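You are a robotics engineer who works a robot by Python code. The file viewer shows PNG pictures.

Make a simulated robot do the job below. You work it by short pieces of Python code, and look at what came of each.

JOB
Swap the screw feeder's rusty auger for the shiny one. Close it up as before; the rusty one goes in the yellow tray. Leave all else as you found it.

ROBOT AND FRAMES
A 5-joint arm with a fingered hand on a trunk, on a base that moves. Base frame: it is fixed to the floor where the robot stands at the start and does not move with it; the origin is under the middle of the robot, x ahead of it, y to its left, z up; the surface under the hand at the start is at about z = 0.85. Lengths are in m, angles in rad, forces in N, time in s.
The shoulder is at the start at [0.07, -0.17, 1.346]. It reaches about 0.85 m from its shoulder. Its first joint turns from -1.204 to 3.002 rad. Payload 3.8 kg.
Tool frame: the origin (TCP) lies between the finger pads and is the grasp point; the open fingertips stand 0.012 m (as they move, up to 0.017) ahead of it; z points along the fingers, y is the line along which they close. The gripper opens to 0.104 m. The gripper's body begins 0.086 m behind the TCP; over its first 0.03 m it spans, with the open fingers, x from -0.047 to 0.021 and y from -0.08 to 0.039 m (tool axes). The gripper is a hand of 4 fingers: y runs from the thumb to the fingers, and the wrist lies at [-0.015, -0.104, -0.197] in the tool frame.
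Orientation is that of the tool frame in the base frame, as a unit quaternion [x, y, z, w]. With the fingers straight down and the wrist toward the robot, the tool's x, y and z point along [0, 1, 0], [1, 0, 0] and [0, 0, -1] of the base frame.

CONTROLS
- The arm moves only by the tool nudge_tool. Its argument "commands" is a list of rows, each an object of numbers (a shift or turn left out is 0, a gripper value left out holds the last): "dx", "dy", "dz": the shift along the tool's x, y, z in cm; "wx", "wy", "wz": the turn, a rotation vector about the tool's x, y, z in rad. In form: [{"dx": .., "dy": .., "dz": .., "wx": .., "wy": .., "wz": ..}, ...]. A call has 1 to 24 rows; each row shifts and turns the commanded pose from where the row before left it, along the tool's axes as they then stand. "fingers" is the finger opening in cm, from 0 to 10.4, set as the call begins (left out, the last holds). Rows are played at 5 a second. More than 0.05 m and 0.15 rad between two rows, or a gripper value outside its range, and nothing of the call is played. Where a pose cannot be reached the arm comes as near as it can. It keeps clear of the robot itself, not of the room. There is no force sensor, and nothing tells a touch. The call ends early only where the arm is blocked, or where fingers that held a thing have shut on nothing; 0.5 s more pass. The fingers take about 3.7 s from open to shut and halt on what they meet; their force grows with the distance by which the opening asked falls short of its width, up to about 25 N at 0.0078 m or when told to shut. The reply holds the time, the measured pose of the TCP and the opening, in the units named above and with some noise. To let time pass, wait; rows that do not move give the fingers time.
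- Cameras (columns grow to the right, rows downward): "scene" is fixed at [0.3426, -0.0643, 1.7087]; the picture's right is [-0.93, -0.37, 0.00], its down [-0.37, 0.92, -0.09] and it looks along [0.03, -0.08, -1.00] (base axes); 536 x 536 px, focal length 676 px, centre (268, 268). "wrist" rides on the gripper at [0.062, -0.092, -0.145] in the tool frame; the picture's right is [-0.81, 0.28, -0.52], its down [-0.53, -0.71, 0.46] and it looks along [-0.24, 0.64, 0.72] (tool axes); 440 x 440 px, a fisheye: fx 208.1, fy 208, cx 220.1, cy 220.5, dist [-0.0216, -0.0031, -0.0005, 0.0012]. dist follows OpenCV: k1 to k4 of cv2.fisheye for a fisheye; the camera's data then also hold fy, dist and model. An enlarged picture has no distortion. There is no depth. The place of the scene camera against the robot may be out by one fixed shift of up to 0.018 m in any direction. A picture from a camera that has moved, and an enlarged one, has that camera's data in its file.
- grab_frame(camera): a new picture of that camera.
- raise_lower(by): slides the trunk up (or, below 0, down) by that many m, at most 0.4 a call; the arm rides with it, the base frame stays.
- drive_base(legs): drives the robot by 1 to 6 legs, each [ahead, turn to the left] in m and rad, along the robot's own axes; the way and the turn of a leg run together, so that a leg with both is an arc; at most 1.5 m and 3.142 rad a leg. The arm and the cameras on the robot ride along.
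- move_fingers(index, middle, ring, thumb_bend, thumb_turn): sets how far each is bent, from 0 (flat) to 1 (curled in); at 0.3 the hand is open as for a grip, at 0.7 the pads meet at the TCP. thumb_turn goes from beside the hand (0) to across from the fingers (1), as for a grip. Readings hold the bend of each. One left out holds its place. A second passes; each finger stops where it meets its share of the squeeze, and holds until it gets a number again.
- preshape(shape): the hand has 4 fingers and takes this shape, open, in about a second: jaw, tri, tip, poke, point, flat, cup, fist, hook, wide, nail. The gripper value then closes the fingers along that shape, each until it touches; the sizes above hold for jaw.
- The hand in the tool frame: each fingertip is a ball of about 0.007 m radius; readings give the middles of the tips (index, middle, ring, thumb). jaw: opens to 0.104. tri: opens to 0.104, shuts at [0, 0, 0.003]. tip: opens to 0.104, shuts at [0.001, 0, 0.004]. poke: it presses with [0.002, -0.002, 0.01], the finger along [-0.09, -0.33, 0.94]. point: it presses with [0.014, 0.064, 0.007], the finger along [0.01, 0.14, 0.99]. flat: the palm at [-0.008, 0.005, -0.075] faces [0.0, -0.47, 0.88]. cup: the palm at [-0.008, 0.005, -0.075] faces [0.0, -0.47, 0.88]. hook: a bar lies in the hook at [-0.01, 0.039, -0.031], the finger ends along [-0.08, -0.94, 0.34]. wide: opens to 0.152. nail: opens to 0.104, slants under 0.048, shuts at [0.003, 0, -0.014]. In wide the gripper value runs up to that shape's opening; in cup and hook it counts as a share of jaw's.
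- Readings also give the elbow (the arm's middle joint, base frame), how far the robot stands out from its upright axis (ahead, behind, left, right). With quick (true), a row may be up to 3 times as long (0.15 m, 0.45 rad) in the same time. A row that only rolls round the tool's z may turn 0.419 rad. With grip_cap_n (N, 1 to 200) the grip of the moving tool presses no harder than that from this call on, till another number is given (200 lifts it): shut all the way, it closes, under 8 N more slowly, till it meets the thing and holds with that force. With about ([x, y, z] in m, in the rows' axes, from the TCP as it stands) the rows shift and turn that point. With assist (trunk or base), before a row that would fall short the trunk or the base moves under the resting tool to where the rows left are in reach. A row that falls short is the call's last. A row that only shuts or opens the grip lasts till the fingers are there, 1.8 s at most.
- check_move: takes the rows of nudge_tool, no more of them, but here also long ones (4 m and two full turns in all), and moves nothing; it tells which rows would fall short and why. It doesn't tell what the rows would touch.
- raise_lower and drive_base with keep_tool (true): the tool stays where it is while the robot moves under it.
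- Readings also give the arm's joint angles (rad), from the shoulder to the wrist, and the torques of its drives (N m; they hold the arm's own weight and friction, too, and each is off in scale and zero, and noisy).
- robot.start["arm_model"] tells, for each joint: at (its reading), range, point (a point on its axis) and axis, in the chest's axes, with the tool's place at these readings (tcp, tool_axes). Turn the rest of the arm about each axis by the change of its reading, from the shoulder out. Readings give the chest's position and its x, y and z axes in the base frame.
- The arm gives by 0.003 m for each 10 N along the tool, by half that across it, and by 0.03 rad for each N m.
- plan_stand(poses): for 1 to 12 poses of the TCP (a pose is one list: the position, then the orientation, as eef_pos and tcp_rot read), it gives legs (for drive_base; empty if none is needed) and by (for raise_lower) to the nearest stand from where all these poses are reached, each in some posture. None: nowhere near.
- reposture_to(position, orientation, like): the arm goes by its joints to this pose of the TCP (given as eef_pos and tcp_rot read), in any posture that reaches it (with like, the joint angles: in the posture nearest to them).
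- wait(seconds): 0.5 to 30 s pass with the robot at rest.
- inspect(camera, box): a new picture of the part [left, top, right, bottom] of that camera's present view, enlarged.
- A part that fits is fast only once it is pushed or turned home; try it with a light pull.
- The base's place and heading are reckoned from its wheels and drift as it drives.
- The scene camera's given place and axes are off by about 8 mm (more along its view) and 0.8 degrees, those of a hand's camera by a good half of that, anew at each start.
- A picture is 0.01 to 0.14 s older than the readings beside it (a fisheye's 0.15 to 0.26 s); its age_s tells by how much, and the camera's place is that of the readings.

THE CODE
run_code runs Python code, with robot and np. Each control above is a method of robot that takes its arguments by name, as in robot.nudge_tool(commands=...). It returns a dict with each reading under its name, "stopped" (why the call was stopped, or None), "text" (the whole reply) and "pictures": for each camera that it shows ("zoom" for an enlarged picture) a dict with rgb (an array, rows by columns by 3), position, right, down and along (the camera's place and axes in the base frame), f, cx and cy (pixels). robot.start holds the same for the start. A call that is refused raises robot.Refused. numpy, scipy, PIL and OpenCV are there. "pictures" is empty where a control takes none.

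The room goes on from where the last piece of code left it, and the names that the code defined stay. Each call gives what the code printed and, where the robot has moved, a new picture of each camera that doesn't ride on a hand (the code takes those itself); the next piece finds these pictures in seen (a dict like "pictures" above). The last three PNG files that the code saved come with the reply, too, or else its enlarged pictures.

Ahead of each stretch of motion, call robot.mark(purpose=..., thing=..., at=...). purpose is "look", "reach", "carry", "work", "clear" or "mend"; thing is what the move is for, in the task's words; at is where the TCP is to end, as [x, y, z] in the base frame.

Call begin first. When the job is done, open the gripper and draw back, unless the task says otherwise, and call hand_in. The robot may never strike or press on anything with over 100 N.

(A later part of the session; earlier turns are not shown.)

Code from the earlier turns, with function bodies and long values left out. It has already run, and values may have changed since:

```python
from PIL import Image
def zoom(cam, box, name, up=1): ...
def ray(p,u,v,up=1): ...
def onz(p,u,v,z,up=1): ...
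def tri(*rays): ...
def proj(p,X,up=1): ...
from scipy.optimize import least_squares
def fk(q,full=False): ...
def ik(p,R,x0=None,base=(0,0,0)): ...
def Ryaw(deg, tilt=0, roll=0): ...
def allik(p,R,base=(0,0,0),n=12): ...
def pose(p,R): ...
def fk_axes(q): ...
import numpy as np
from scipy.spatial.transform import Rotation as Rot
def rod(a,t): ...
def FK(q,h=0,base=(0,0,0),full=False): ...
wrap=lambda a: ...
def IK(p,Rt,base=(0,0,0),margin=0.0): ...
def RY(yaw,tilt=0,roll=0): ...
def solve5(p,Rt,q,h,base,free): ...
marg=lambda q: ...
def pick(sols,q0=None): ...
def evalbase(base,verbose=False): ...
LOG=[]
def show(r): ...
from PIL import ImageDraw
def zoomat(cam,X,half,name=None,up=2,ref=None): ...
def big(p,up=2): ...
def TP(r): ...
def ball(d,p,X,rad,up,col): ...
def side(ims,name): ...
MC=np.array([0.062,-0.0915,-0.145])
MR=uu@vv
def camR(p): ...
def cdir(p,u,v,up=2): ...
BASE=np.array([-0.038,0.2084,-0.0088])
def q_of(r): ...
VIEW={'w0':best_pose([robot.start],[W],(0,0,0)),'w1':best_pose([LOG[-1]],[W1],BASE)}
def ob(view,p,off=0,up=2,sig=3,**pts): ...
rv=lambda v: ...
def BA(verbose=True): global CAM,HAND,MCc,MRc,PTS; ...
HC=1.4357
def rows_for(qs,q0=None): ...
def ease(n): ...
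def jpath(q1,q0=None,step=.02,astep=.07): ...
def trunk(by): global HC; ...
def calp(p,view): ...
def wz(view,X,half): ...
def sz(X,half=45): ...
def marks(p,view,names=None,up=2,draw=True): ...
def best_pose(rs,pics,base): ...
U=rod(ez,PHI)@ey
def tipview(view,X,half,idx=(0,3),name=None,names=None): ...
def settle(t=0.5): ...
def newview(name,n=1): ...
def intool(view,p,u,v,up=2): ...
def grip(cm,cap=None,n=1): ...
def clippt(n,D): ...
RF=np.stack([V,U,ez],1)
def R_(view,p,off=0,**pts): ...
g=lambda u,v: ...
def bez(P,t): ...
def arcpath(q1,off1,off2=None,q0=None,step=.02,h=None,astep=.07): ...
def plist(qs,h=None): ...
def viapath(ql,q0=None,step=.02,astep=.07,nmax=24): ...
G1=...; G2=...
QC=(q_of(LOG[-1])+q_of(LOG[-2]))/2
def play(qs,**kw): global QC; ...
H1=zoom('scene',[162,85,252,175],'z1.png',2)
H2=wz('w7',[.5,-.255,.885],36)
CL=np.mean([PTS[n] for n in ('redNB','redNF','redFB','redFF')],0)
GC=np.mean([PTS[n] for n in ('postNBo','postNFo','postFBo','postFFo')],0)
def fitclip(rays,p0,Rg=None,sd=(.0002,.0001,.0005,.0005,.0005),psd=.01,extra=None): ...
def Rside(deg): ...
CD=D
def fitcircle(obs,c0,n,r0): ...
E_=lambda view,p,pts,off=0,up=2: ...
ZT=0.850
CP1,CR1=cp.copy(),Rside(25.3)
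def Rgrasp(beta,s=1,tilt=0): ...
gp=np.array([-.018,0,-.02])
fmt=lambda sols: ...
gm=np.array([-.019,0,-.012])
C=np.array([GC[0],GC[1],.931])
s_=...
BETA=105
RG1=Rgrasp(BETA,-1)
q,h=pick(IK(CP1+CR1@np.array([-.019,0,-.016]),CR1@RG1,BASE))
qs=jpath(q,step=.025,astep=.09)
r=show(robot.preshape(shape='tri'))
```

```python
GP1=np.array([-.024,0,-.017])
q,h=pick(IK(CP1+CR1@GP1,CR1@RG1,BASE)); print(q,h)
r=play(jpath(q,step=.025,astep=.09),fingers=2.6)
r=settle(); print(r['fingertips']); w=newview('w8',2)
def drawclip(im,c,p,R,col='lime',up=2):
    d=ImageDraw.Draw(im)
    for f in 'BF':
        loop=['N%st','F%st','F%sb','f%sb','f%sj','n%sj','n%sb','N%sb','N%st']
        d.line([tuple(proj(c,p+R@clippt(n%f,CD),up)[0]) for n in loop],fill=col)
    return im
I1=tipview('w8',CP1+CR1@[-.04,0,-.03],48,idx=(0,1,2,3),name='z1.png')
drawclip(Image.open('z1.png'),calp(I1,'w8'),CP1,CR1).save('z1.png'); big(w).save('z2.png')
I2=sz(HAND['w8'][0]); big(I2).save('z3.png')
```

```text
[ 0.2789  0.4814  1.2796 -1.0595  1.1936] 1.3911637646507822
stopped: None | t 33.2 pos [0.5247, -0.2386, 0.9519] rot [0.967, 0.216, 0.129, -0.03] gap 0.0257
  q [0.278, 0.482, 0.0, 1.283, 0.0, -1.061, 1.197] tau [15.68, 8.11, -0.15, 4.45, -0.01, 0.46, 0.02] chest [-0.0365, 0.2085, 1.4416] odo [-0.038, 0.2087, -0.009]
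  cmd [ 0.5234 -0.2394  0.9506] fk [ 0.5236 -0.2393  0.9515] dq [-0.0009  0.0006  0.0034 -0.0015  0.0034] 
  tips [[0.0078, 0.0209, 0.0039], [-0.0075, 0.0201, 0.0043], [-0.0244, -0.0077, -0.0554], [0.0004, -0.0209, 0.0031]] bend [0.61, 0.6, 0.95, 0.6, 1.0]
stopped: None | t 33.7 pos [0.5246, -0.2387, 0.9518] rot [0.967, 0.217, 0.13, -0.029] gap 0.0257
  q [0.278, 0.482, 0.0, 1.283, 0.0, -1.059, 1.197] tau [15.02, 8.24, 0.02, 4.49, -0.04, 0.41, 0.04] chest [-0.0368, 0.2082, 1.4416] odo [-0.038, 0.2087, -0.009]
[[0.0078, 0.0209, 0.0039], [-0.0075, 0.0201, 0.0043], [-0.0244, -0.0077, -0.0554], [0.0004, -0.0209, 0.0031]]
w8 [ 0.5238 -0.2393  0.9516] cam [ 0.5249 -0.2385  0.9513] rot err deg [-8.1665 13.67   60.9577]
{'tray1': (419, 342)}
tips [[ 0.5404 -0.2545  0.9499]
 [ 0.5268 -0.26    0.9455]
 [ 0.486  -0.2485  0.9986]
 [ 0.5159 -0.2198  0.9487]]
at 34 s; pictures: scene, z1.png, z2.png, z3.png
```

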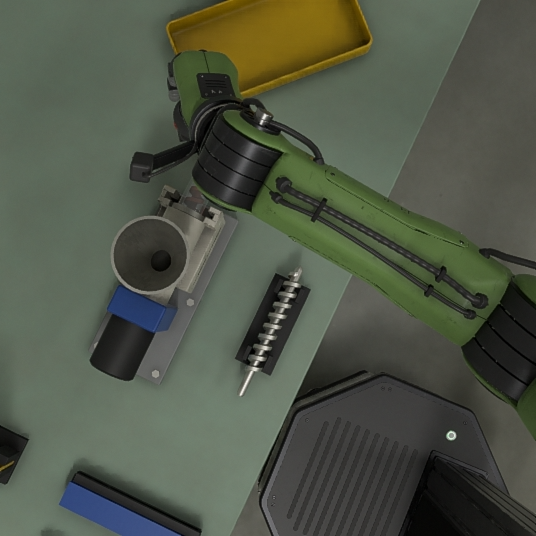

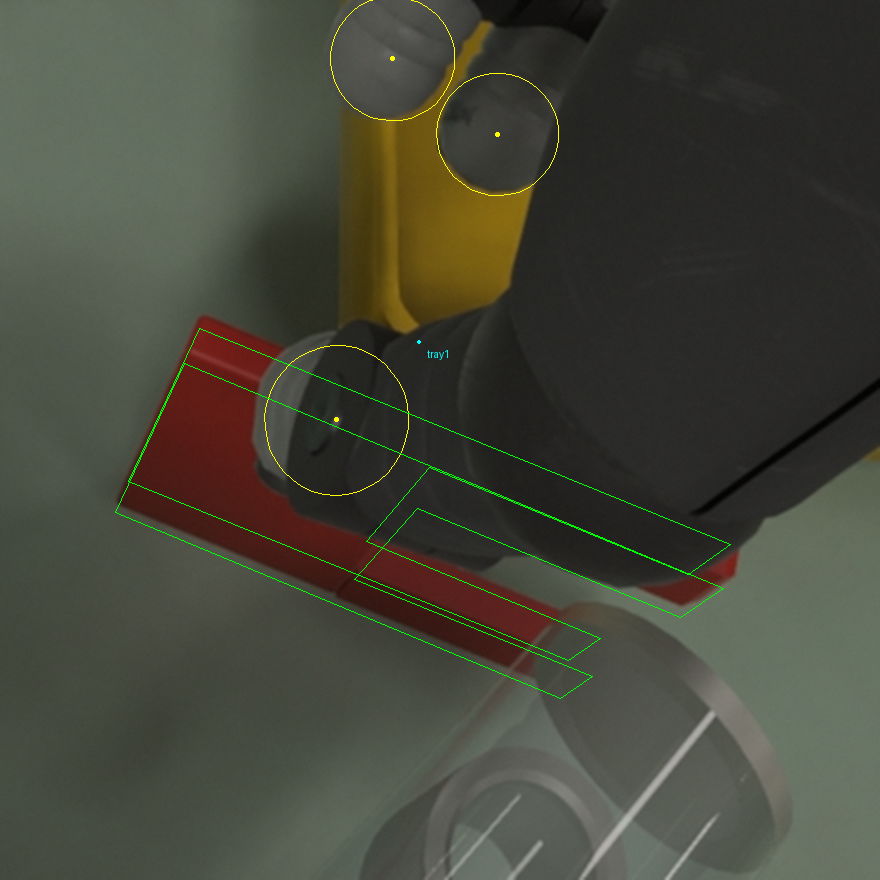

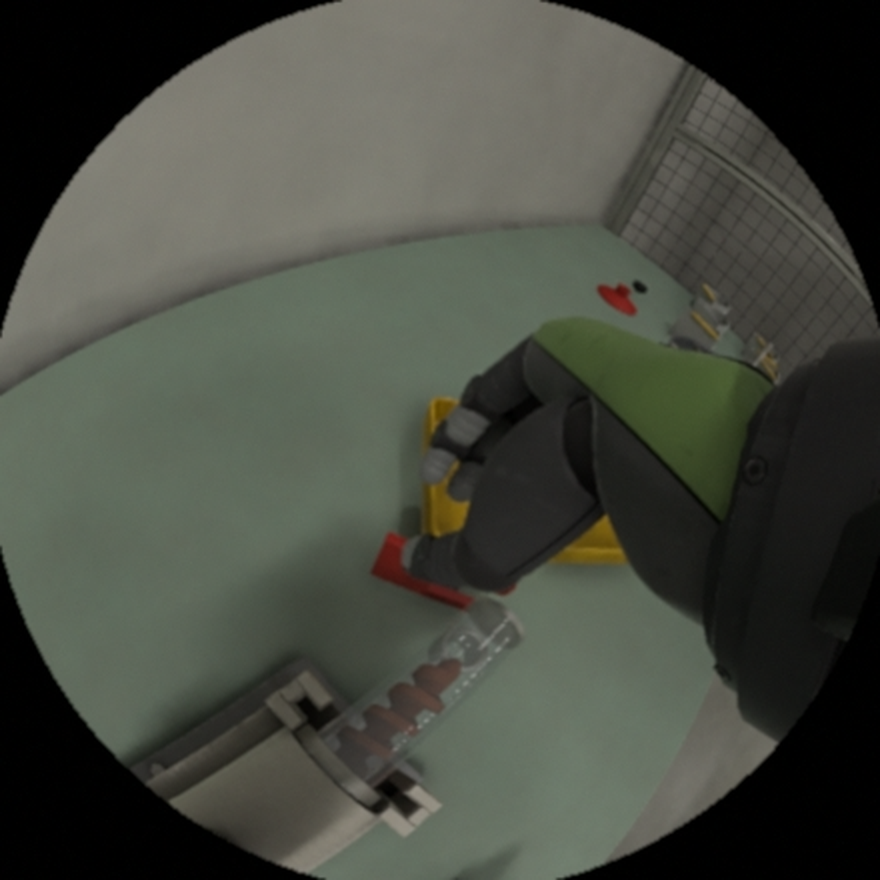

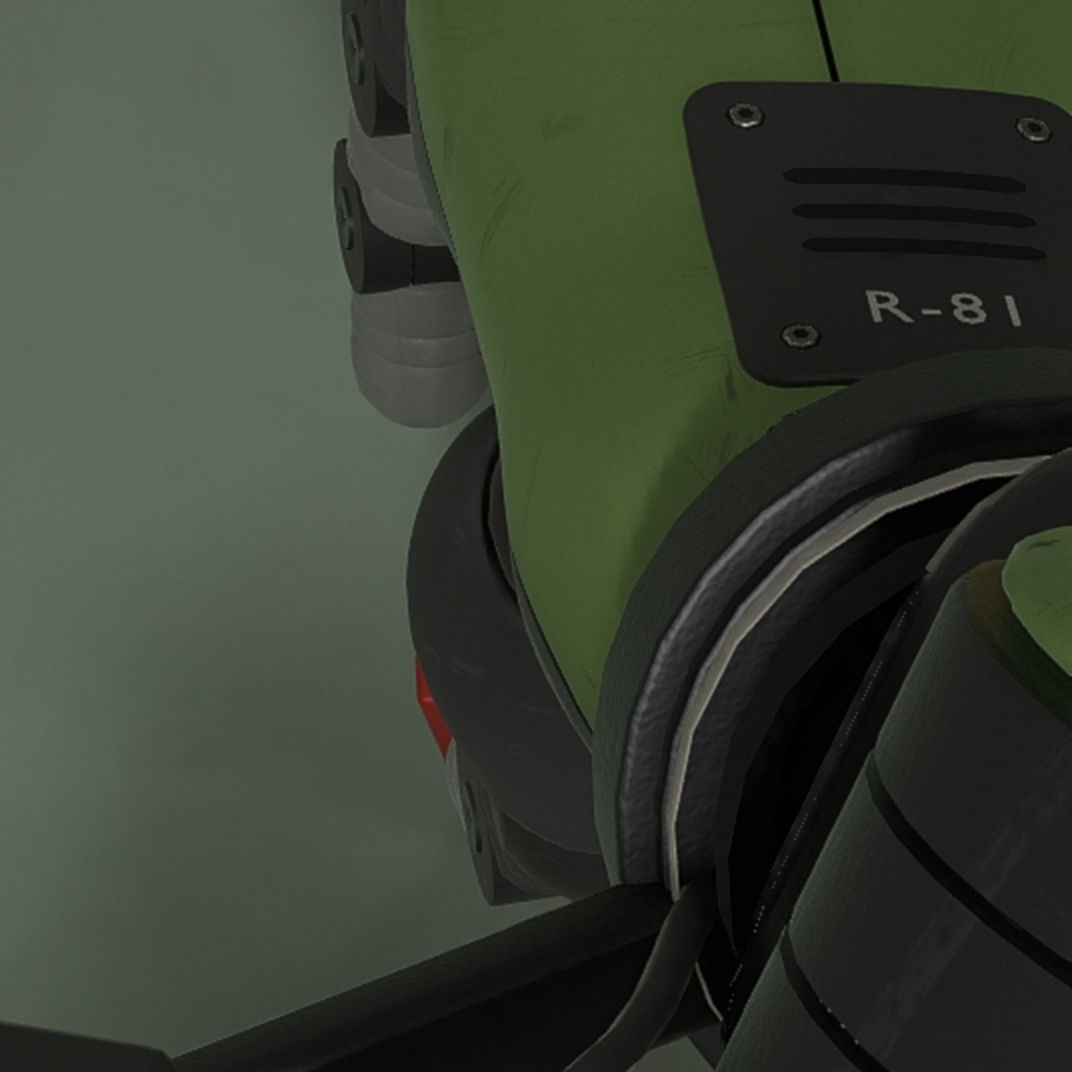

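```python
def fitsphere(rays,c0,r0):
    f=lambda x:[(np.linalg.norm(np.cross(x[:3]-o,d))-x[3])*1e3 for o,d in rays]
    r=least_squares(f,np.r_[c0,r0],x_scale=.001); print('sphere',r.x,np.round(r.fun,1)); return r.x
TH=fitsphere([intool('w8',I1,*a) for a in ((461,420),(478,500),(540,566),(620,586),(700,567),(755,525))]+[intool(('s','w8'),I2,*a) for a in ((490,410),(425,490),(406,585),(418,665),(452,735))],np.array([-.003,-.03,-.05]),.017)
TH7=fitsphere([intool('w7',G1,*a) for a in ((622,500),(640,580),(700,650),(780,671),(860,640))]+[intool(('s','w7'),G2,*a) for a in ((797,460),(812,540),(860,600),(950,640),(1040,640))],np.array([-.003,-.03,-.05]),.017)
p,R=HAND['w8']; X=p+R@TH[:3]-[0,0,.0493]; d=RF.T@(X-C); print('bulge vs tube',d,np.hypot(d[0],d[2])-TH[3]-.014)
I3=wz('w8',GC,42); I4=wz('w8',PTS['spout'],32)
side([marks(I3,'w8'),marks(I4,'w8')],'z1.png')
I5=wz('w8',PTS['tray4'],16); marks(I5,'w8').save('z2.png')
```

```text
sphere [-0.0031 -0.0193 -0.0424  0.0215] [-2.5  0.5  2.   1.6  0.  -2.   0.2  0.4  0.1 -0.2 -0.3]
sphere [ 0.0002 -0.0333 -0.0515  0.0166] [-1.4  0.2  1.2  0.7 -1.3  0.3  0.2 -0.2 -0.3  0.6]
bulge vs tube [ 0.0316 -0.0842  0.0114] -0.0019210265155311709
{'plateNF': (692, 345), 'postFBo': (311, 121), 'postFFi': (488, 87), 'postFFo': (437, 7), 'postNBi': (553, 544), 'postNBo': (625, 670), 'postNFi': (671, 366), 'postNFo': (741, 471), 'redFB': (371, 127), 'redFF': (412, 88), 'redNB': (725, 717), 'redNF': (761, 645)}
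{'rtip': (384, 463), 'spout': (422, 387)}
{'tray4': (432, 442)}
at 34 s; pictures: z1.png, z2.png
```

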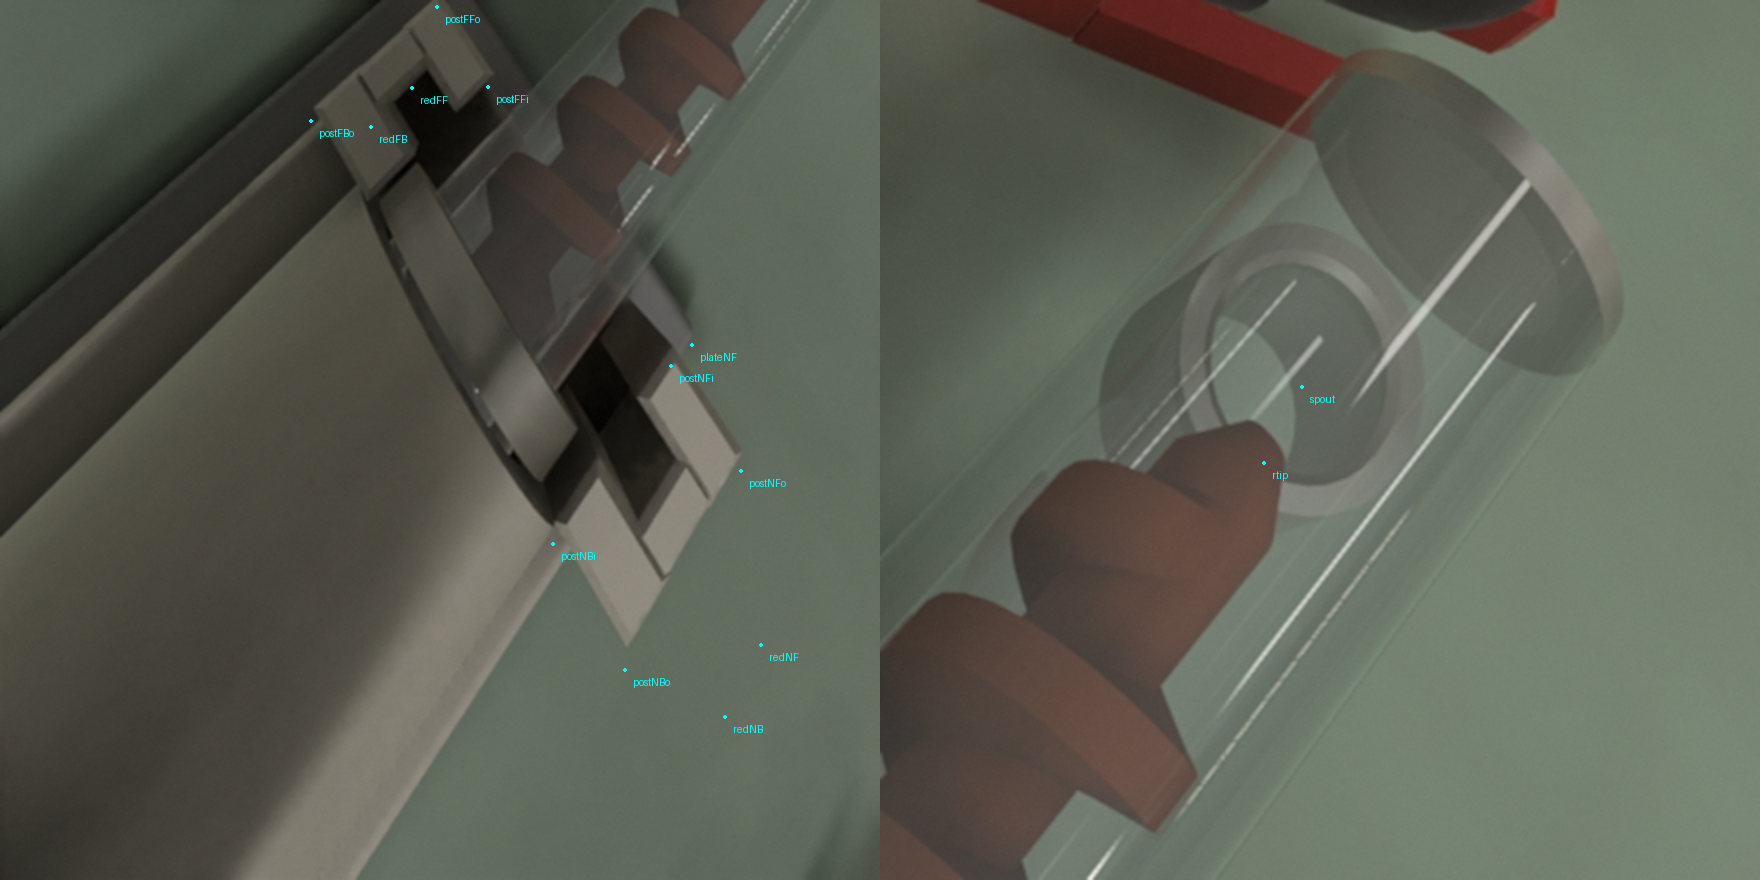

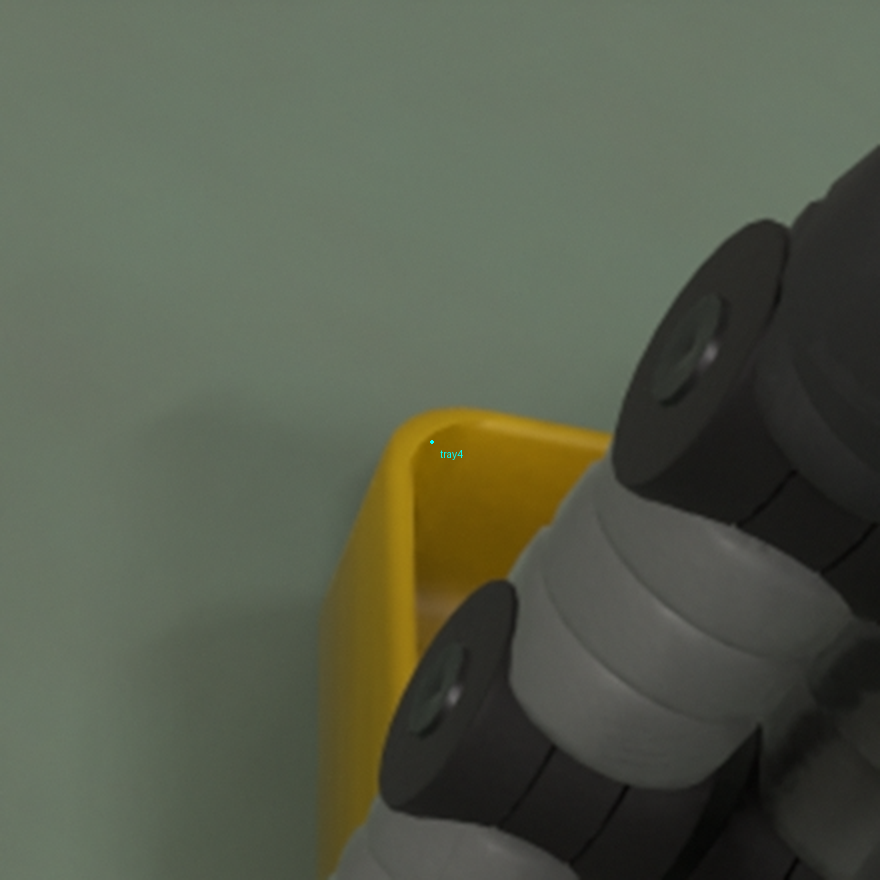

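```python
ob('w8',I3,postFBo=(314,106),postFFi=(493,73),postNBi=(554,523),postNBo=(627,646),postNFi=(672,347),postNFo=(743,451),plateNF=(693,334))
ob('w8',I4,off=880,sig=4,spout=(1301,369),rtip=(1264,440))
ob('w8',I5,sig=10,tray4=(422,428))
VIEW.pop('w5',None)
BA(False)
CL=np.mean([PTS[n] for n in ('redNB','redNF','redFB','redFF')],0)
GC=np.mean([PTS[n] for n in ('postNBo','postNFo','postFBo','postFFo')],0)
print('CL',CL,'GC',GC,{n:PTS[n] for n in ('rtip','stip','spout','restFF','plateNF')})
rays=R_('s',H1,NBt=(146,473),NFt=(144,426),FBt=(219,626),NBj=(496,458),NFj=(494,403),NBb=(864,436),NFb=(861,382),nBb=(870,477),FBb=(887,594))+R_('w7',H2,NBb=(556,531),nBb=(479,605),FBb=(265,834),NBj=(478,246),NFj=(524,260),FBj=(222,566),NBt=(420,19))+R_('w8',I1,NBt=(186,352),NFt=(202,317),FBt=(119,502),NBb=(682,605),FBj=(336,592))
cp,cR,D=fitclip(rays,CP1,CR1); print(cR)
CP1=cp; CR1=Rside(np.degrees(np.arctan2(cR[1,2],cR[0,2]))); print('table',CP1[2]-D[0]/2)
p,R=HAND['w8']; print('tcp in clip',CR1.T@(p-CP1))
```

```text
scene [0.0119 0.0072 0.0013 0.0101 0.0153 0.0025] 
mount [-0.004  -0.0001  0.0045 -0.0014  0.0041 -0.0039] +- [0.0008 0.001  0.0014 0.0027 0.0025 0.0037] 
odo [0.0022 0.0079 0.0111] cost 27.986478914989476
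rms mm 0.27477133348390453 [('w1', 'shank', np.float64(1.3)), ('w0', 'postFFi', np.float64(1.2)), ('w1', 'redFB', np.float64(0.7)), ('w1', 'plateNB', np.float64(0.7)), ('w0', 'redFB', np.float64(0.7)), ('w1', 'chFF2', np.float64(0.6))]
w0 [ 0.0082  0.0263  0.0807  0.0337  0.0759 -0.0172]
w1 [0.4955 0.2906 0.0107 0.0459 0.0197 0.3731]
w2 [-0.5802  0.0058  0.0655  0.4332 -0.0163 -0.2927]
w3 [ 0.2607 -0.431  -0.3498 -0.0119 -0.3885 -0.4301]
w4 [ 0.1361  0.0562  0.1946 -0.2302  0.2831  0.3446]
w6 [-0. -0.  0.  0.  0. -0.]
w7 [-0.0135 -0.4882 -0.1436 -0.1809 -0.0594  0.0624]
w8 [-0.362   0.5105  0.1273 -0.001   0.0094 -0.0396]
CL [ 0.4765 -0.1428  0.9863] GC [ 0.4764 -0.1425  0.9455] {'rtip': array([ 0.4728, -0.2034,  0.9315]), 'stip': array([ 0.3318, -0.131 ,  0.8856]), 'spout': array([ 0.472 , -0.2133,  0.9206]), 'restFF': array([ 0.3575, -0.1141,  0.8557]), 'plateNF': array([ 0.4259, -0.1576,  0.8587])}
top [ 0.539  -0.2331  0.8777] +- [0.0001 0.0001 0.0002] rot deg (own axes) [0.085  0.2105 0.2373] +- [0.1753 0.1803 0.1597] 
dims [0.0578 0.0058 0.0357 0.073  0.0132] res {'NBt': 0.25, 'NFt': 0.2, 'FBt': 0.19, 'NBj': 0.1, 'NFj': 0.1, 'NBb': 6.24, 'NFb': 0.15, 'nBb': 0.12, 'FBb': 0.27, 'FBj': 0.59}
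[[-0.0051 -0.426   0.9047]
 [ 0.0022  0.9047  0.426 ]
 [-1.      0.0041 -0.0037]]
table 0.8487816095013129
tcp in clip [-0.074   0.0015 -0.0165]
at 34 s; pictures: none, as the robot has not moved
```

```python
ZT=0.849
BETA=103.5; RG1=Rgrasp(BETA,-1); GP1=np.array([-.024,0,-.0148])
q,h=pick(IK(CP1+CR1@GP1,CR1@RG1,BASE),QC); print(q,h)
r=play(jpath(q,step=.01),fingers=2.0)
r=trunk((CP1+CR1@GP1)[2]-FK(q_of(r),HC,BASE)[0][2])
r=settle(); w=newview('w9',2); p,R=HAND['w9']; print('tcp in clip',CR1.T@(p-CP1))
J1=tipview('w9',CP1+CR1@[-.02,0,-.03],42,idx=(0,1,3),name='z1.png')
drawclip(Image.open('z1.png'),calp(J1,'w9'),CP1,CR1).save('z1.png'); big(w).save('z2.png')
```

```text
[ 0.2984  0.4883  1.3198 -1.137   1.1714] 1.372908148220511
stopped: None | t 34.6 pos [0.5272, -0.2405, 0.9688] rot [0.969, 0.216, 0.114, -0.026] gap 0.0201
  q [0.302, 0.489, 0.0, 1.312, 0.0, -1.136, 1.169] tau [16.9, 7.88, -0.08, 4.25, -0.01, 0.41, 0.02] chest [-0.0369, 0.208, 1.4416] odo [-0.038, 0.2087, -0.009]
  cmd [ 0.5256 -0.2394  0.9683] fk [ 0.5255 -0.2409  0.9676] dq [ 0.0036  0.0007 -0.0078  0.001  -0.0024] 
  tips [[0.0078, 0.016, 0.003], [-0.0094, 0.0139, 0.0029], [-0.0247, -0.007, -0.0575], [0.0006, -0.0117, 0.0015]] bend [0.63, 0.65, 0.96, 0.64, 1.0]
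stopped: None | t 35.9 pos [0.526, -0.2398, 0.9037] rot [0.969, 0.216, 0.114, -0.025] gap 0.0191
  q [0.302, 0.489, 0.0, 1.319, 0.0, -1.141, 1.169] tau [16.22, 8.26, 0.1, 4.26, -0.01, 0.45, 0.05] chest [-0.0376, 0.2091, 1.3734] odo [-0.038, 0.2087, -0.009]
  cmd [ 0.5256 -0.2394  0.9024] dq [ 0.0036  0.0007 -0.0008 -0.004  -0.0024] h 1.3736486858997015 [-0.826, 0.114]
stopped: None | t 36.4 pos [0.5267, -0.2396, 0.9028] rot [0.969, 0.217, 0.114, -0.026] gap 0.0191
  q [0.302, 0.489, 0.0, 1.316, 0.0, -1.138, 1.169] tau [16.68, 7.6, 0.14, 4.47, -0.06, 0.4, 0.05] chest [-0.0375, 0.209, 1.3734] odo [-0.038, 0.2087, -0.009]
w9 [ 0.5261 -0.2402  0.9033] cam [ 0.5296 -0.2401  0.9025] rot err deg [-7.1707 12.0674 61.0718]
tcp in clip [-0.0256 -0.001  -0.0147]
{'tray1': (434, 257)}
tips [[ 0.5422 -0.252   0.9014]
 [ 0.5268 -0.2596  0.8976]
 [ 0.5193 -0.2237  0.9   ]]
at 36 s; pictures: scene, z1.png, z2.png
```

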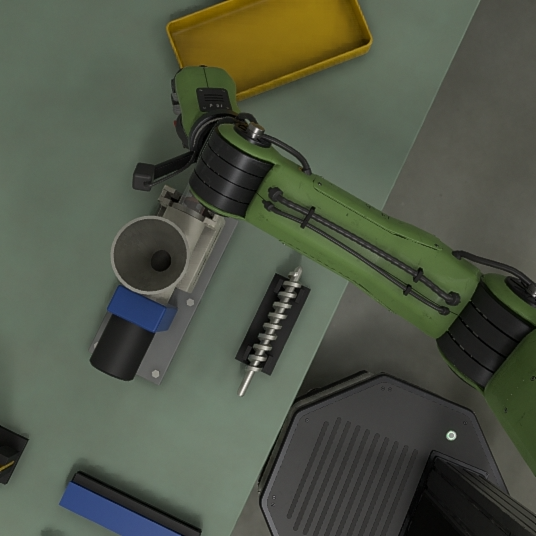

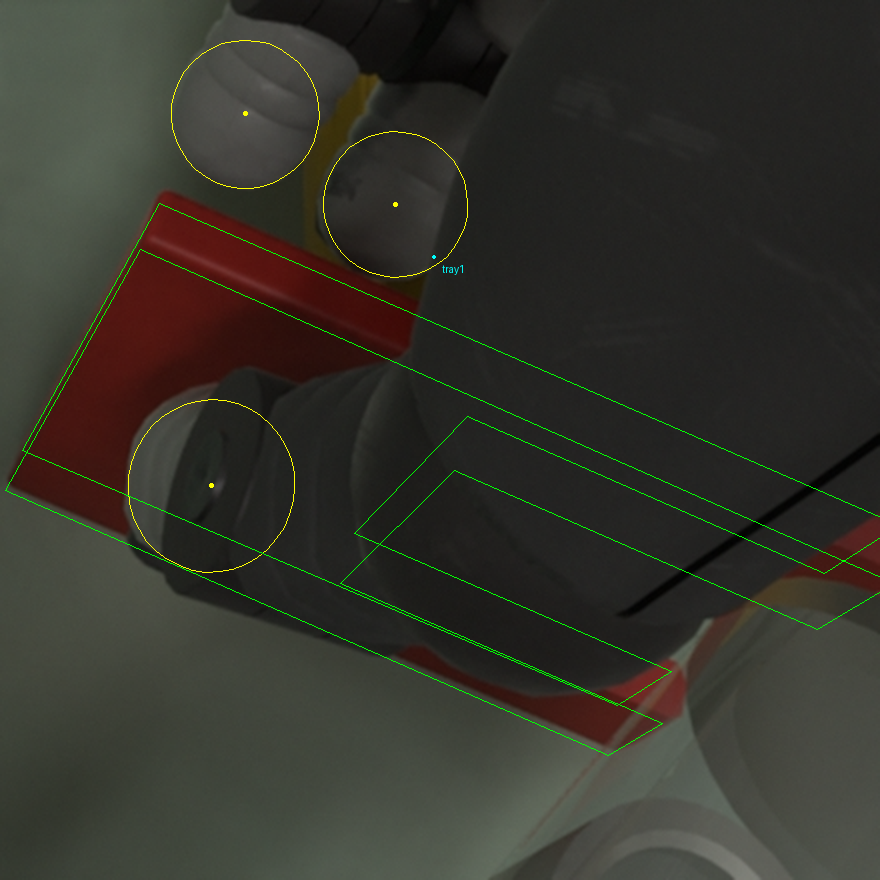

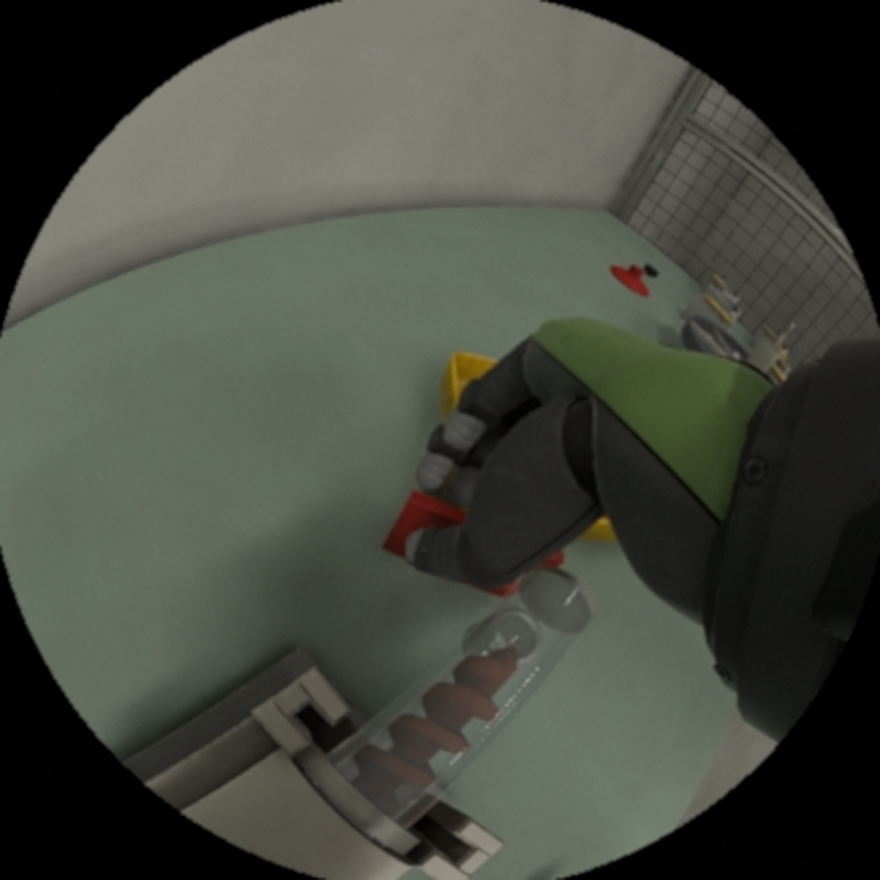

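```python
r=trunk(-.0025)
r=grip(0,12)
r=settle(); print(r['fingertips']); w=newview('w10',2); p,R=HAND['w10']; print('tcp in clip',CR1.T@(p-CP1))
J2=tipview('w10',CP1+CR1@[-.02,0,-.03],48,idx=(0,1,3),name='z1.png')
drawclip(Image.open('z1.png'),calp(J2,'w10'),CP1,CR1).save('z1.png')
```

```text
stopped: None | t 37.0 pos [0.5272, -0.2396, 0.901] rot [0.969, 0.217, 0.114, -0.026] gap 0.0191
  q [0.302, 0.487, 0.0, 1.309, 0.0, -1.131, 1.169] tau [17.03, 7.87, -0.23, 4.42, -0.02, 0.42, 0.05] chest [-0.0375, 0.209, 1.3734] odo [-0.038, 0.2087, -0.009]
  cmd [ 0.5256 -0.2394  0.8999] dq [ 0.0036 -0.0013 -0.0108  0.006  -0.0024] h 1.3711486858997015 [-0.823, 0.117]
stopped: None | t 38.5 pos [0.527, -0.2397, 0.901] rot [0.969, 0.217, 0.114, -0.026] gap 0.0009
  q [0.302, 0.487, 0.0, 1.309, 0.0, -1.131, 1.169] tau [16.4, 8.08, -0.19, 4.56, -0.06, 0.38, 0.06] chest [-0.0376, 0.209, 1.3734] odo [-0.038, 0.2087, -0.009]
  tips [[0.0089, 0.0068, 0.004], [-0.0079, 0.0073, 0.0042], [-0.0244, -0.0076, -0.06], [0.0, -0.0084, 0.0033]] bend [0.69, 0.7, 0.98, 0.69, 1.0]
stopped: None | t 39.0 pos [0.5271, -0.2397, 0.901] rot [0.969, 0.217, 0.114, -0.026] gap 0.0008
  q [0.302, 0.487, 0.0, 1.309, 0.0, -1.131, 1.169] tau [16.34, 8.12, 0.03, 4.35, -0.06, 0.36, 0.07] chest [-0.0375, 0.2089, 1.3734] odo [-0.038, 0.2087, -0.009]
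[[0.0089, 0.0068, 0.004], [-0.0082, 0.0063, 0.0028], [-0.024, -0.0064, -0.0648], [0.0, -0.0084, 0.0033]]
w10 [ 0.526  -0.2401  0.8981] cam [ 0.5288 -0.2391  0.9004] rot err deg [-7.1037 12.1645 61.0473]
tcp in clip [-0.0204 -0.0008 -0.0147]
{'tray1': (430, 278)}
tips [[ 0.5376 -0.2422  0.8962]
 [ 0.5221 -0.2489  0.8934]
 [ 0.5231 -0.2322  0.8949]]
at 39 s; pictures: scene, z1.png
```

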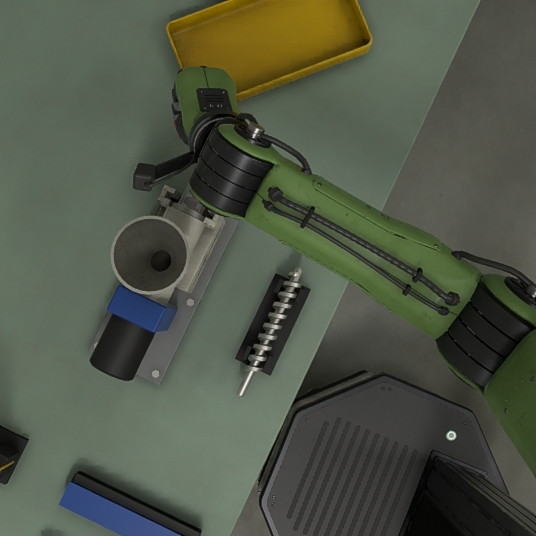

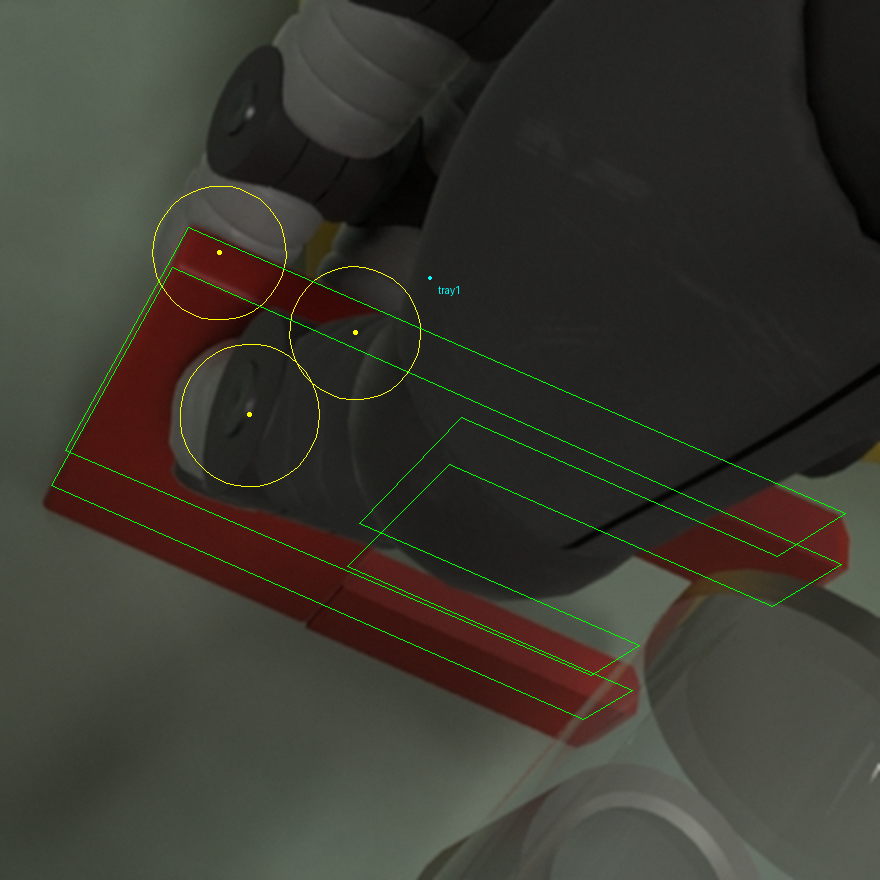

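```python
def hreal(rs,w=None):
    hs=[r['chest position'][2] for r in rs[-1:]]+[np.mean([r['eef_pos'][2]-FK(q_of(r),0,BASE)[0][2] for r in rs])]
    if w is not None: hs.append((w['position']-camR(w)@MR.T@MC)[2]-FK(q_of(rs[-1]),0,BASE)[0][2])
    return float(np.mean(hs))
def best_pose(rs,pics,base): return FK(np.mean([q_of(r) for r in rs],0),hreal(rs,pics[0]),base)
def now(n=1): return FK(np.mean([q_of(r) for r in LOG[-n:]],0),hreal(LOG[-n:]),BASE)
def trunk(by):
    global HC
    r=show(robot.raise_lower(by=float(by))); HC+=by
    print('  cmd',FK(QC,HC,BASE)[0],'now',now()[0],'dq',q_of(r)-QC,'h',round(HC,4),r['trunk travel left (down, up)'])
    if r['stopped']: raise RuntimeError(r['text'])
    return r
r=trunk(.06); r=settle(); print(r['fingertips']); w=newview('w11',1); p,R=HAND['w11']
cg=CP1+[0,0,.06]
J3=tipview('w11',cg+CR1@[-.02,0,-.03],48,idx=(0,1,3),name='z1.png')
big(J3).save('z1.png'); J4=sz(cg+CR1@[0,0,-.02]); big(J4).save('z2.png')
```

```text
stopped: None | t 40.3 pos [0.5277, -0.2398, 0.9592] rot [0.97, 0.216, 0.113, -0.025] gap 0.0008
  q [0.3, 0.489, 0.0, 1.316, 0.0, -1.14, 1.169] tau [16.96, 8.53, -0.14, 4.62, -0.05, 0.34, 0.05] chest [-0.0366, 0.2079, 1.4303] odo [-0.038, 0.2087, -0.009]
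  cmd [ 0.5256 -0.2394  0.9599] now [ 0.5247 -0.2404  0.9588] dq [ 0.0016  0.0007 -0.0038 -0.003  -0.0024] h 1.4311 [-0.883, 0.057]
stopped: None | t 40.8 pos [0.5268, -0.2396, 0.9596] rot [0.969, 0.217, 0.114, -0.026] gap 0.0008
  q [0.3, 0.489, 0.0, 1.318, 0.0, -1.14, 1.169] tau [16.47, 8.73, -0.09, 4.6, -0.06, 0.4, 0.03] chest [-0.0367, 0.2079, 1.4303] odo [-0.038, 0.2087, -0.009]
[[0.0089, 0.0068, 0.004], [-0.0082, 0.0063, 0.0028], [-0.0242, -0.0037, -0.0664], [0.0, -0.0084, 0.0033]]
w11 [ 0.5252 -0.2402  0.9594] cam [ 0.5273 -0.2386  0.9596] rot err deg [-7.0708 12.0009 61.0821]
{'tray1': (275, 469)}
tips [[ 0.5367 -0.2422  0.9575]
 [ 0.5212 -0.249   0.9548]
 [ 0.5223 -0.2322  0.9562]]
at 41 s; pictures: scene, z1.png, z2.png
```

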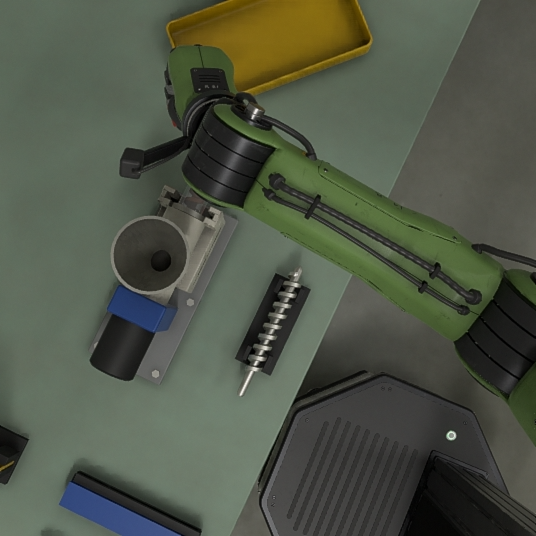

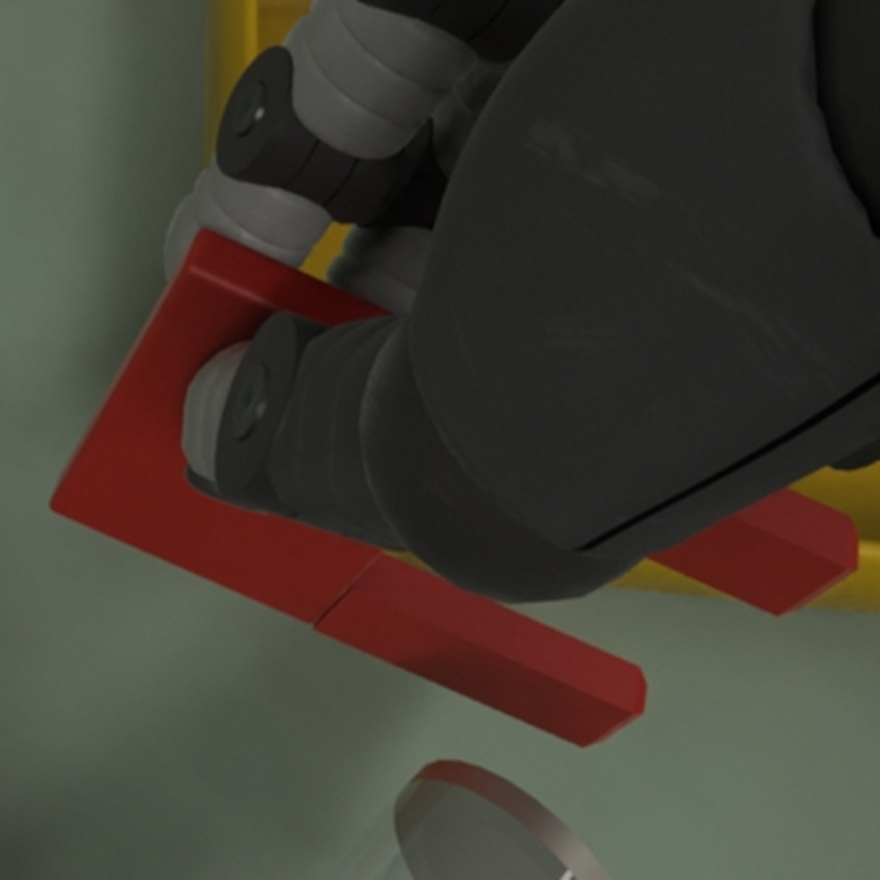

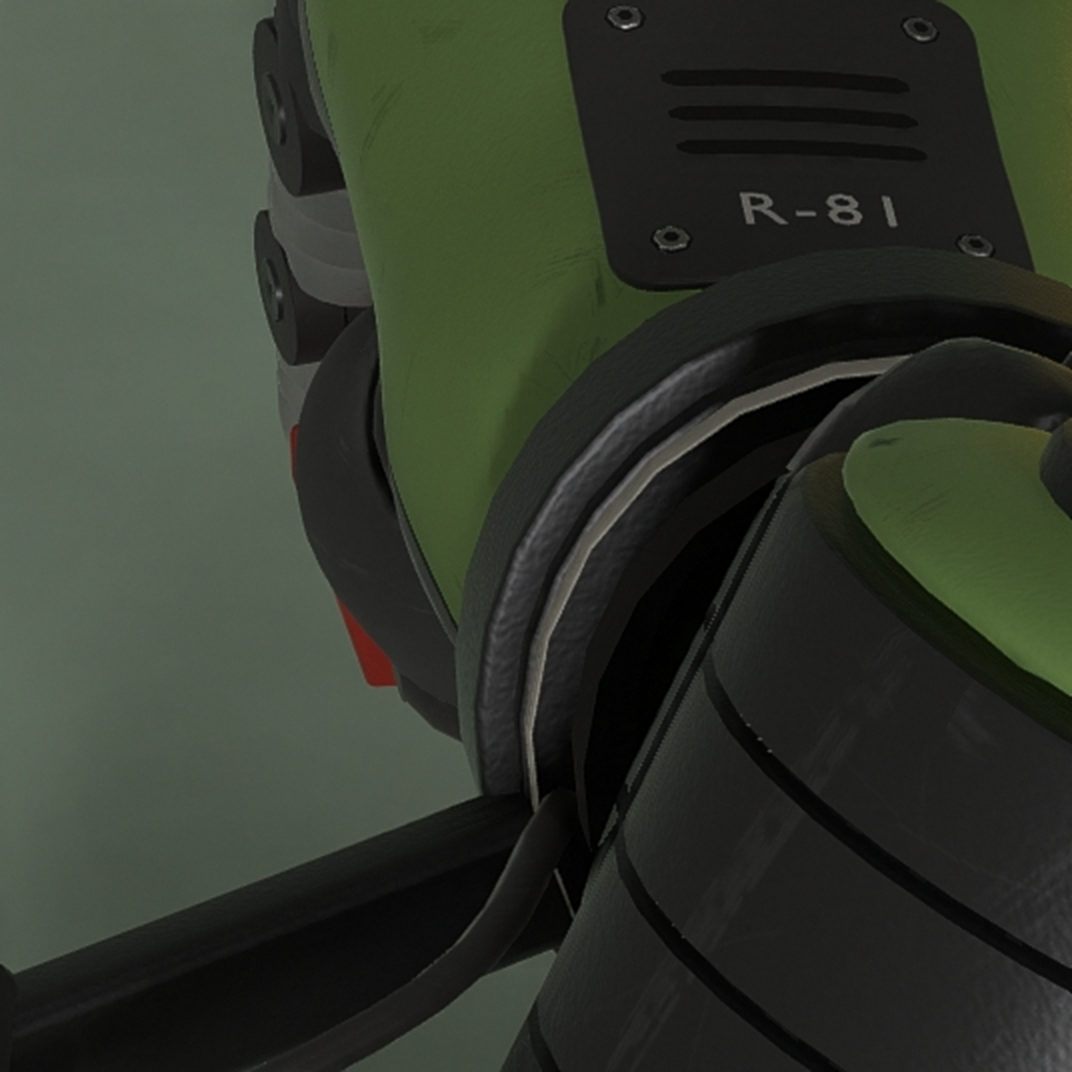

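```python
rays=R_('w11',J3,NBt=(188,265),NFt=(203,229),FBt=(50,508),FBj=(315,626),fBj=(383,555),FBb=(583,747),fBb=(633,711),fFb=(642,667),nBb=(777,616),NBb=(846,567),NFb=(851,517))+R_('s',J4,FBt=(369,685),NFt=(292,428))
cp,cR,D=fitclip(rays,cg,CR1)
p,R=HAND['w11']; CIN=(R.T@(cp-p),R.T@cR); print('tcp in clip',cR.T@(p-cp))
def handfor(c,Rc,IN):
    R=Rc@IN[1].T; return c-R@IN[0],R
for xy in ((.37,-.31),(.36,-.33),(.385,-.32)):
    for hd in (-30,-22,-15,-8):
        c=np.array([*xy,ZT+.029]); Rc=Rside(hd)
        print(xy,hd,'place',fmt(IK(*handfor(c,Rc,CIN),BASE)),'\n     repick',{b:fmt([a for a in IK(c+Rc@[-.023,0,-.016],Rc@Rgrasp(b,1),BASE) if a[1]>1]) for b in (75,90)})
```

```text
top [ 0.5375 -0.2316  0.94  ] +- [0.0002 0.0003 0.0007] rot deg (own axes) [ 0.3438 -0.5061  3.2136] +- [0.2993 0.2383 0.2402] 
dims [0.0577 0.0057 0.0361 0.0726 0.0135] res {'NBt': 0.27, 'NFt': 0.71, 'FBt': 0.51, 'FBj': 0.16, 'fBj': 4.79, 'FBb': 0.16, 'fBb': 0.22, 'fFb': 0.21, 'nBb': 0.11, 'NBb': 0.34, 'NFb': 0.11}
tcp in clip [-0.0197 -0.0015 -0.0146]
(0.37, -0.31) -30 place [([0.09, 0.73, 1.75, -1.98, 2.03], 1.287)] 
     repick {75: [([-1.0, 2.04, 1.0, 1.35, 1.28], 1.173)], 90: [([-0.99, 1.92, 1.22, 0.94, 1.03], 1.249)]}
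(0.37, -0.31) -22 place [([0.01, 0.73, 1.74, -1.81, 1.98], 1.318)] 
     repick {75: [([-1.04, 2.09, 0.93, 1.46, 1.18], 1.16)], 90: [([-1.02, 1.97, 1.16, 1.06, 0.94], 1.237)]}
(0.37, -0.31) -15 place [([-0.06, 0.73, 1.72, -1.67, 1.93], 1.341)] 
     repick {75: [([-1.09, 2.14, 0.88, 1.55, 1.08], 1.154)], 90: [([-1.04, 2.01, 1.11, 1.16, 0.86], 1.227)]}
(0.37, -0.31) -8 place [([-0.11, 0.74, 1.7, -1.52, 1.88], 1.362)] 
     repick {75: [([-1.14, 2.18, 0.82, 1.62, 0.98], 1.153)], 90: [([-1.08, 2.05, 1.05, 1.25, 0.77], 1.219)]}
(0.36, -0.33) -30 place [([0.04, 0.72, 1.64, -1.83, 2.06], 1.331)] 
     repick {75: [([-1.02, 2.03, 0.92, 1.42, 1.25], 1.166)], 90: [([-1.0, 1.9, 1.15, 1.01, 1.01], 1.247)]}
(0.36, -0.33) -22 place [([-0.03, 0.73, 1.63, -1.68, 2.0], 1.353)] 
     repick {75: [([-1.06, 2.08, 0.85, 1.54, 1.15], 1.152)], 90: [([-1.03, 1.95, 1.09, 1.13, 0.92], 1.234)]}
(0.36, -0.33) -15 place [([-0.09, 0.73, 1.62, -1.54, 1.95], 1.371)] 
     repick {75: [([-1.11, 2.12, 0.78, 1.63, 1.06], 1.145)], 90: [([-1.06, 1.99, 1.03, 1.23, 0.83], 1.223)]}
(0.36, -0.33) -8 place [([-0.14, 0.74, 1.6, -1.4, 1.89], 1.388)] 
     repick {75: [], 90: [([-1.1, 2.03, 0.98, 1.32, 0.75], 1.214)]}
(0.385, -0.32) -30 place [([0.16, 0.74, 1.72, -2.0, 1.98], 1.268)] 
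     repick {75: [([-0.96, 2.08, 0.9, 1.47, 1.33], 1.126)], 90: [([-0.97, 1.95, 1.16, 1.01, 1.07], 1.224)]}
(0.385, -0.32) -22 place [([0.07, 0.73, 1.69, -1.81, 1.94], 1.307)] 
     repick {75: [([-0.99, 2.13, 0.81, 1.61, 1.24], 1.104)], 90: [([-0.99, 2.0, 1.09, 1.14, 0.98], 1.209)]}
(0.385, -0.32) -15 place [([0.0, 0.73, 1.67, -1.66, 1.89], 1.334)] 
     repick {75: [([-1.03, 2.18, 0.73, 1.72, 1.15], 1.09)], 90: [([-1.02, 2.04, 1.03, 1.25, 0.9], 1.196)]}
(0.385, -0.32) -8 place [([-0.05, 0.73, 1.64, -1.5, 1.84], 1.359)] 
     repick {75: [([-1.09, 2.22, 0.65, 1.81, 1.04], 1.083)], 90: [([-1.05, 2.08, 0.97, 1.35, 0.81], 1.185)]}
at 41 s; pictures: none, as the robot has not moved
```

```python
CP2=np.array([.36,-.32,ZT+.029]); CR2=Rside(-20)
pt,Rt=handfor(CP2,CR2,CIN); q,h=pick(IK(pt,Rt,BASE),QC)
qs=jpath(q,step=.014,astep=.05)
def clear_tube(X):
    d=RF.T@(X-C); return np.hypot(max(0,np.hypot(d[0],d[2])-.014),max(0,-.09-d[1]))
mn=1;mz=9
for a in qs:
    p,R=FK(a,HC,BASE); c=p+R@CIN[0]; Rc=R@CIN[1]
    P=[c+Rc@[x,0,zz] for x in np.linspace(-.029,.029,5) for zz in np.linspace(0,-.075,6)]
    m=min(min(clear_tube(x) for x in P)-.003,clear_tube(p+R@[0,-.025,-.015])-.009,clear_tube(p+R@[0,-.02,-.048])-.018)
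    mn=min(mn,m); mz=min(mz,min(x[2] for x in P)); print(p,round(m,3),round(min(x[2] for x in P),3))
print(mn,mz,h-HC)
if mn>.01 and mz>.897:
    robot.mark(purpose='mend',thing='red retaining clip, stood out of the way on the bench',at=list(map(float,pt)))
    r=play(qs)
    r=trunk(pt[2]+.006-now()[0][2]); r=settle(); w=newview('w12',1); p,R=HAND['w12']
    cg=p+R@CIN[0]; Rg=R@CIN[1]
    K1=wz('w12',cg+Rg@[-.02,0,-.03],48); drawclip(big(K1),calp(K1,'w12'),cg,Rg).save('z1.png')
    K2=sz(cg+Rg@[0,0,-.03]); drawclip(big(K2),calp(K2,'s'),cg,Rg).save('z2.png')
    print(cg,np.degrees(Rot.from_matrix(CR2.T@Rg).as_rotvec()))
```

```text
[ 0.5197 -0.2425  0.9592] 0.017 0.91
[ 0.5115 -0.2467  0.9584] 0.017 0.91
[ 0.5014 -0.2518  0.9577] 0.018 0.909
[ 0.4898 -0.2576  0.9571] 0.019 0.909
[ 0.4768 -0.2638  0.957 ] 0.02 0.909
[ 0.4629 -0.2703  0.9573] 0.025 0.909
[ 0.4485 -0.2768  0.9581] 0.034 0.91
[ 0.4338 -0.2832  0.9596] 0.045 0.911
[ 0.4192 -0.2894  0.9616] 0.057 0.913
[ 0.4051 -0.2951  0.9641] 0.069 0.915
[ 0.3916 -0.3003  0.967 ] 0.082 0.918
[ 0.3792 -0.3049  0.9701] 0.094 0.921
[ 0.3682 -0.3089  0.9732] 0.104 0.924
[ 0.3587 -0.3121  0.9762] 0.113 0.927
[ 0.3512 -0.3146  0.9788] 0.121 0.93
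[ 0.3458 -0.3164  0.9807] 0.126 0.932
0.016878720582211775 0.9085067198976439 -0.08306657951978047
stopped: None | t 44.5 pos [0.3475, -0.3175, 0.9814] rot [0.98, -0.165, 0.104, 0.047] gap 0.0008
  q [-0.049, 0.73, 0.0, 1.679, 0.0, -1.688, 1.988] tau [8.87, 11.74, 0.1, 3.3, 0.0, -0.08, 0.01] chest [-0.0368, 0.2078, 1.4303] odo [-0.038, 0.2087, -0.009]
  cmd [ 0.3458 -0.3164  0.9807] fk [ 0.3463 -0.3175  0.981 ] dq [ 0.0029  0.0009 -0.0042  0.0013 -0.004 ] 
  tips [[0.0093, 0.0063, 0.0039], [-0.0079, 0.0069, 0.0047], [-0.0242, -0.0037, -0.0664], [-0.0011, -0.0099, 0.0032]] bend [0.7, 0.7, 1.0, 0.69, 1.0]
stopped: None | t 45.9 pos [0.3481, -0.317, 0.9041] rot [0.98, -0.164, 0.104, 0.047] gap 0.0008
  q [-0.049, 0.731, 0.0, 1.682, 0.0, -1.689, 1.986] tau [8.42, 10.45, -0.1, 3.35, 0.0, -0.07, 0.1] chest [-0.0375, 0.2092, 1.3533] odo [-0.038, 0.2087, -0.009]
  cmd [ 0.3458 -0.3164  0.9036] now [ 0.3467 -0.3173  0.9041] dq [ 0.0029  0.0019 -0.0012  0.0003 -0.006 ] h 1.3541 [-0.806, 0.134]
stopped: None | t 46.4 pos [0.3478, -0.3168, 0.9037] rot [0.98, -0.164, 0.103, 0.047] gap 0.0008
  q [-0.051, 0.73, 0.0, 1.682, 0.0, -1.689, 1.986] tau [8.86, 10.66, 0.06, 3.23, -0.05, -0.02, 0.07] chest [-0.0374, 0.209, 1.3534] odo [-0.038, 0.2087, -0.009]
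w12 [ 0.3458 -0.3169  0.9039] cam [ 0.3489 -0.3159  0.9047] rot err deg [-13.8734   5.7321 105.1119]
[ 0.36   -0.3205  0.8841] [-0.2265  0.1915 -0.1064]
at 46 s; pictures: scene, z1.png, z2.png
```

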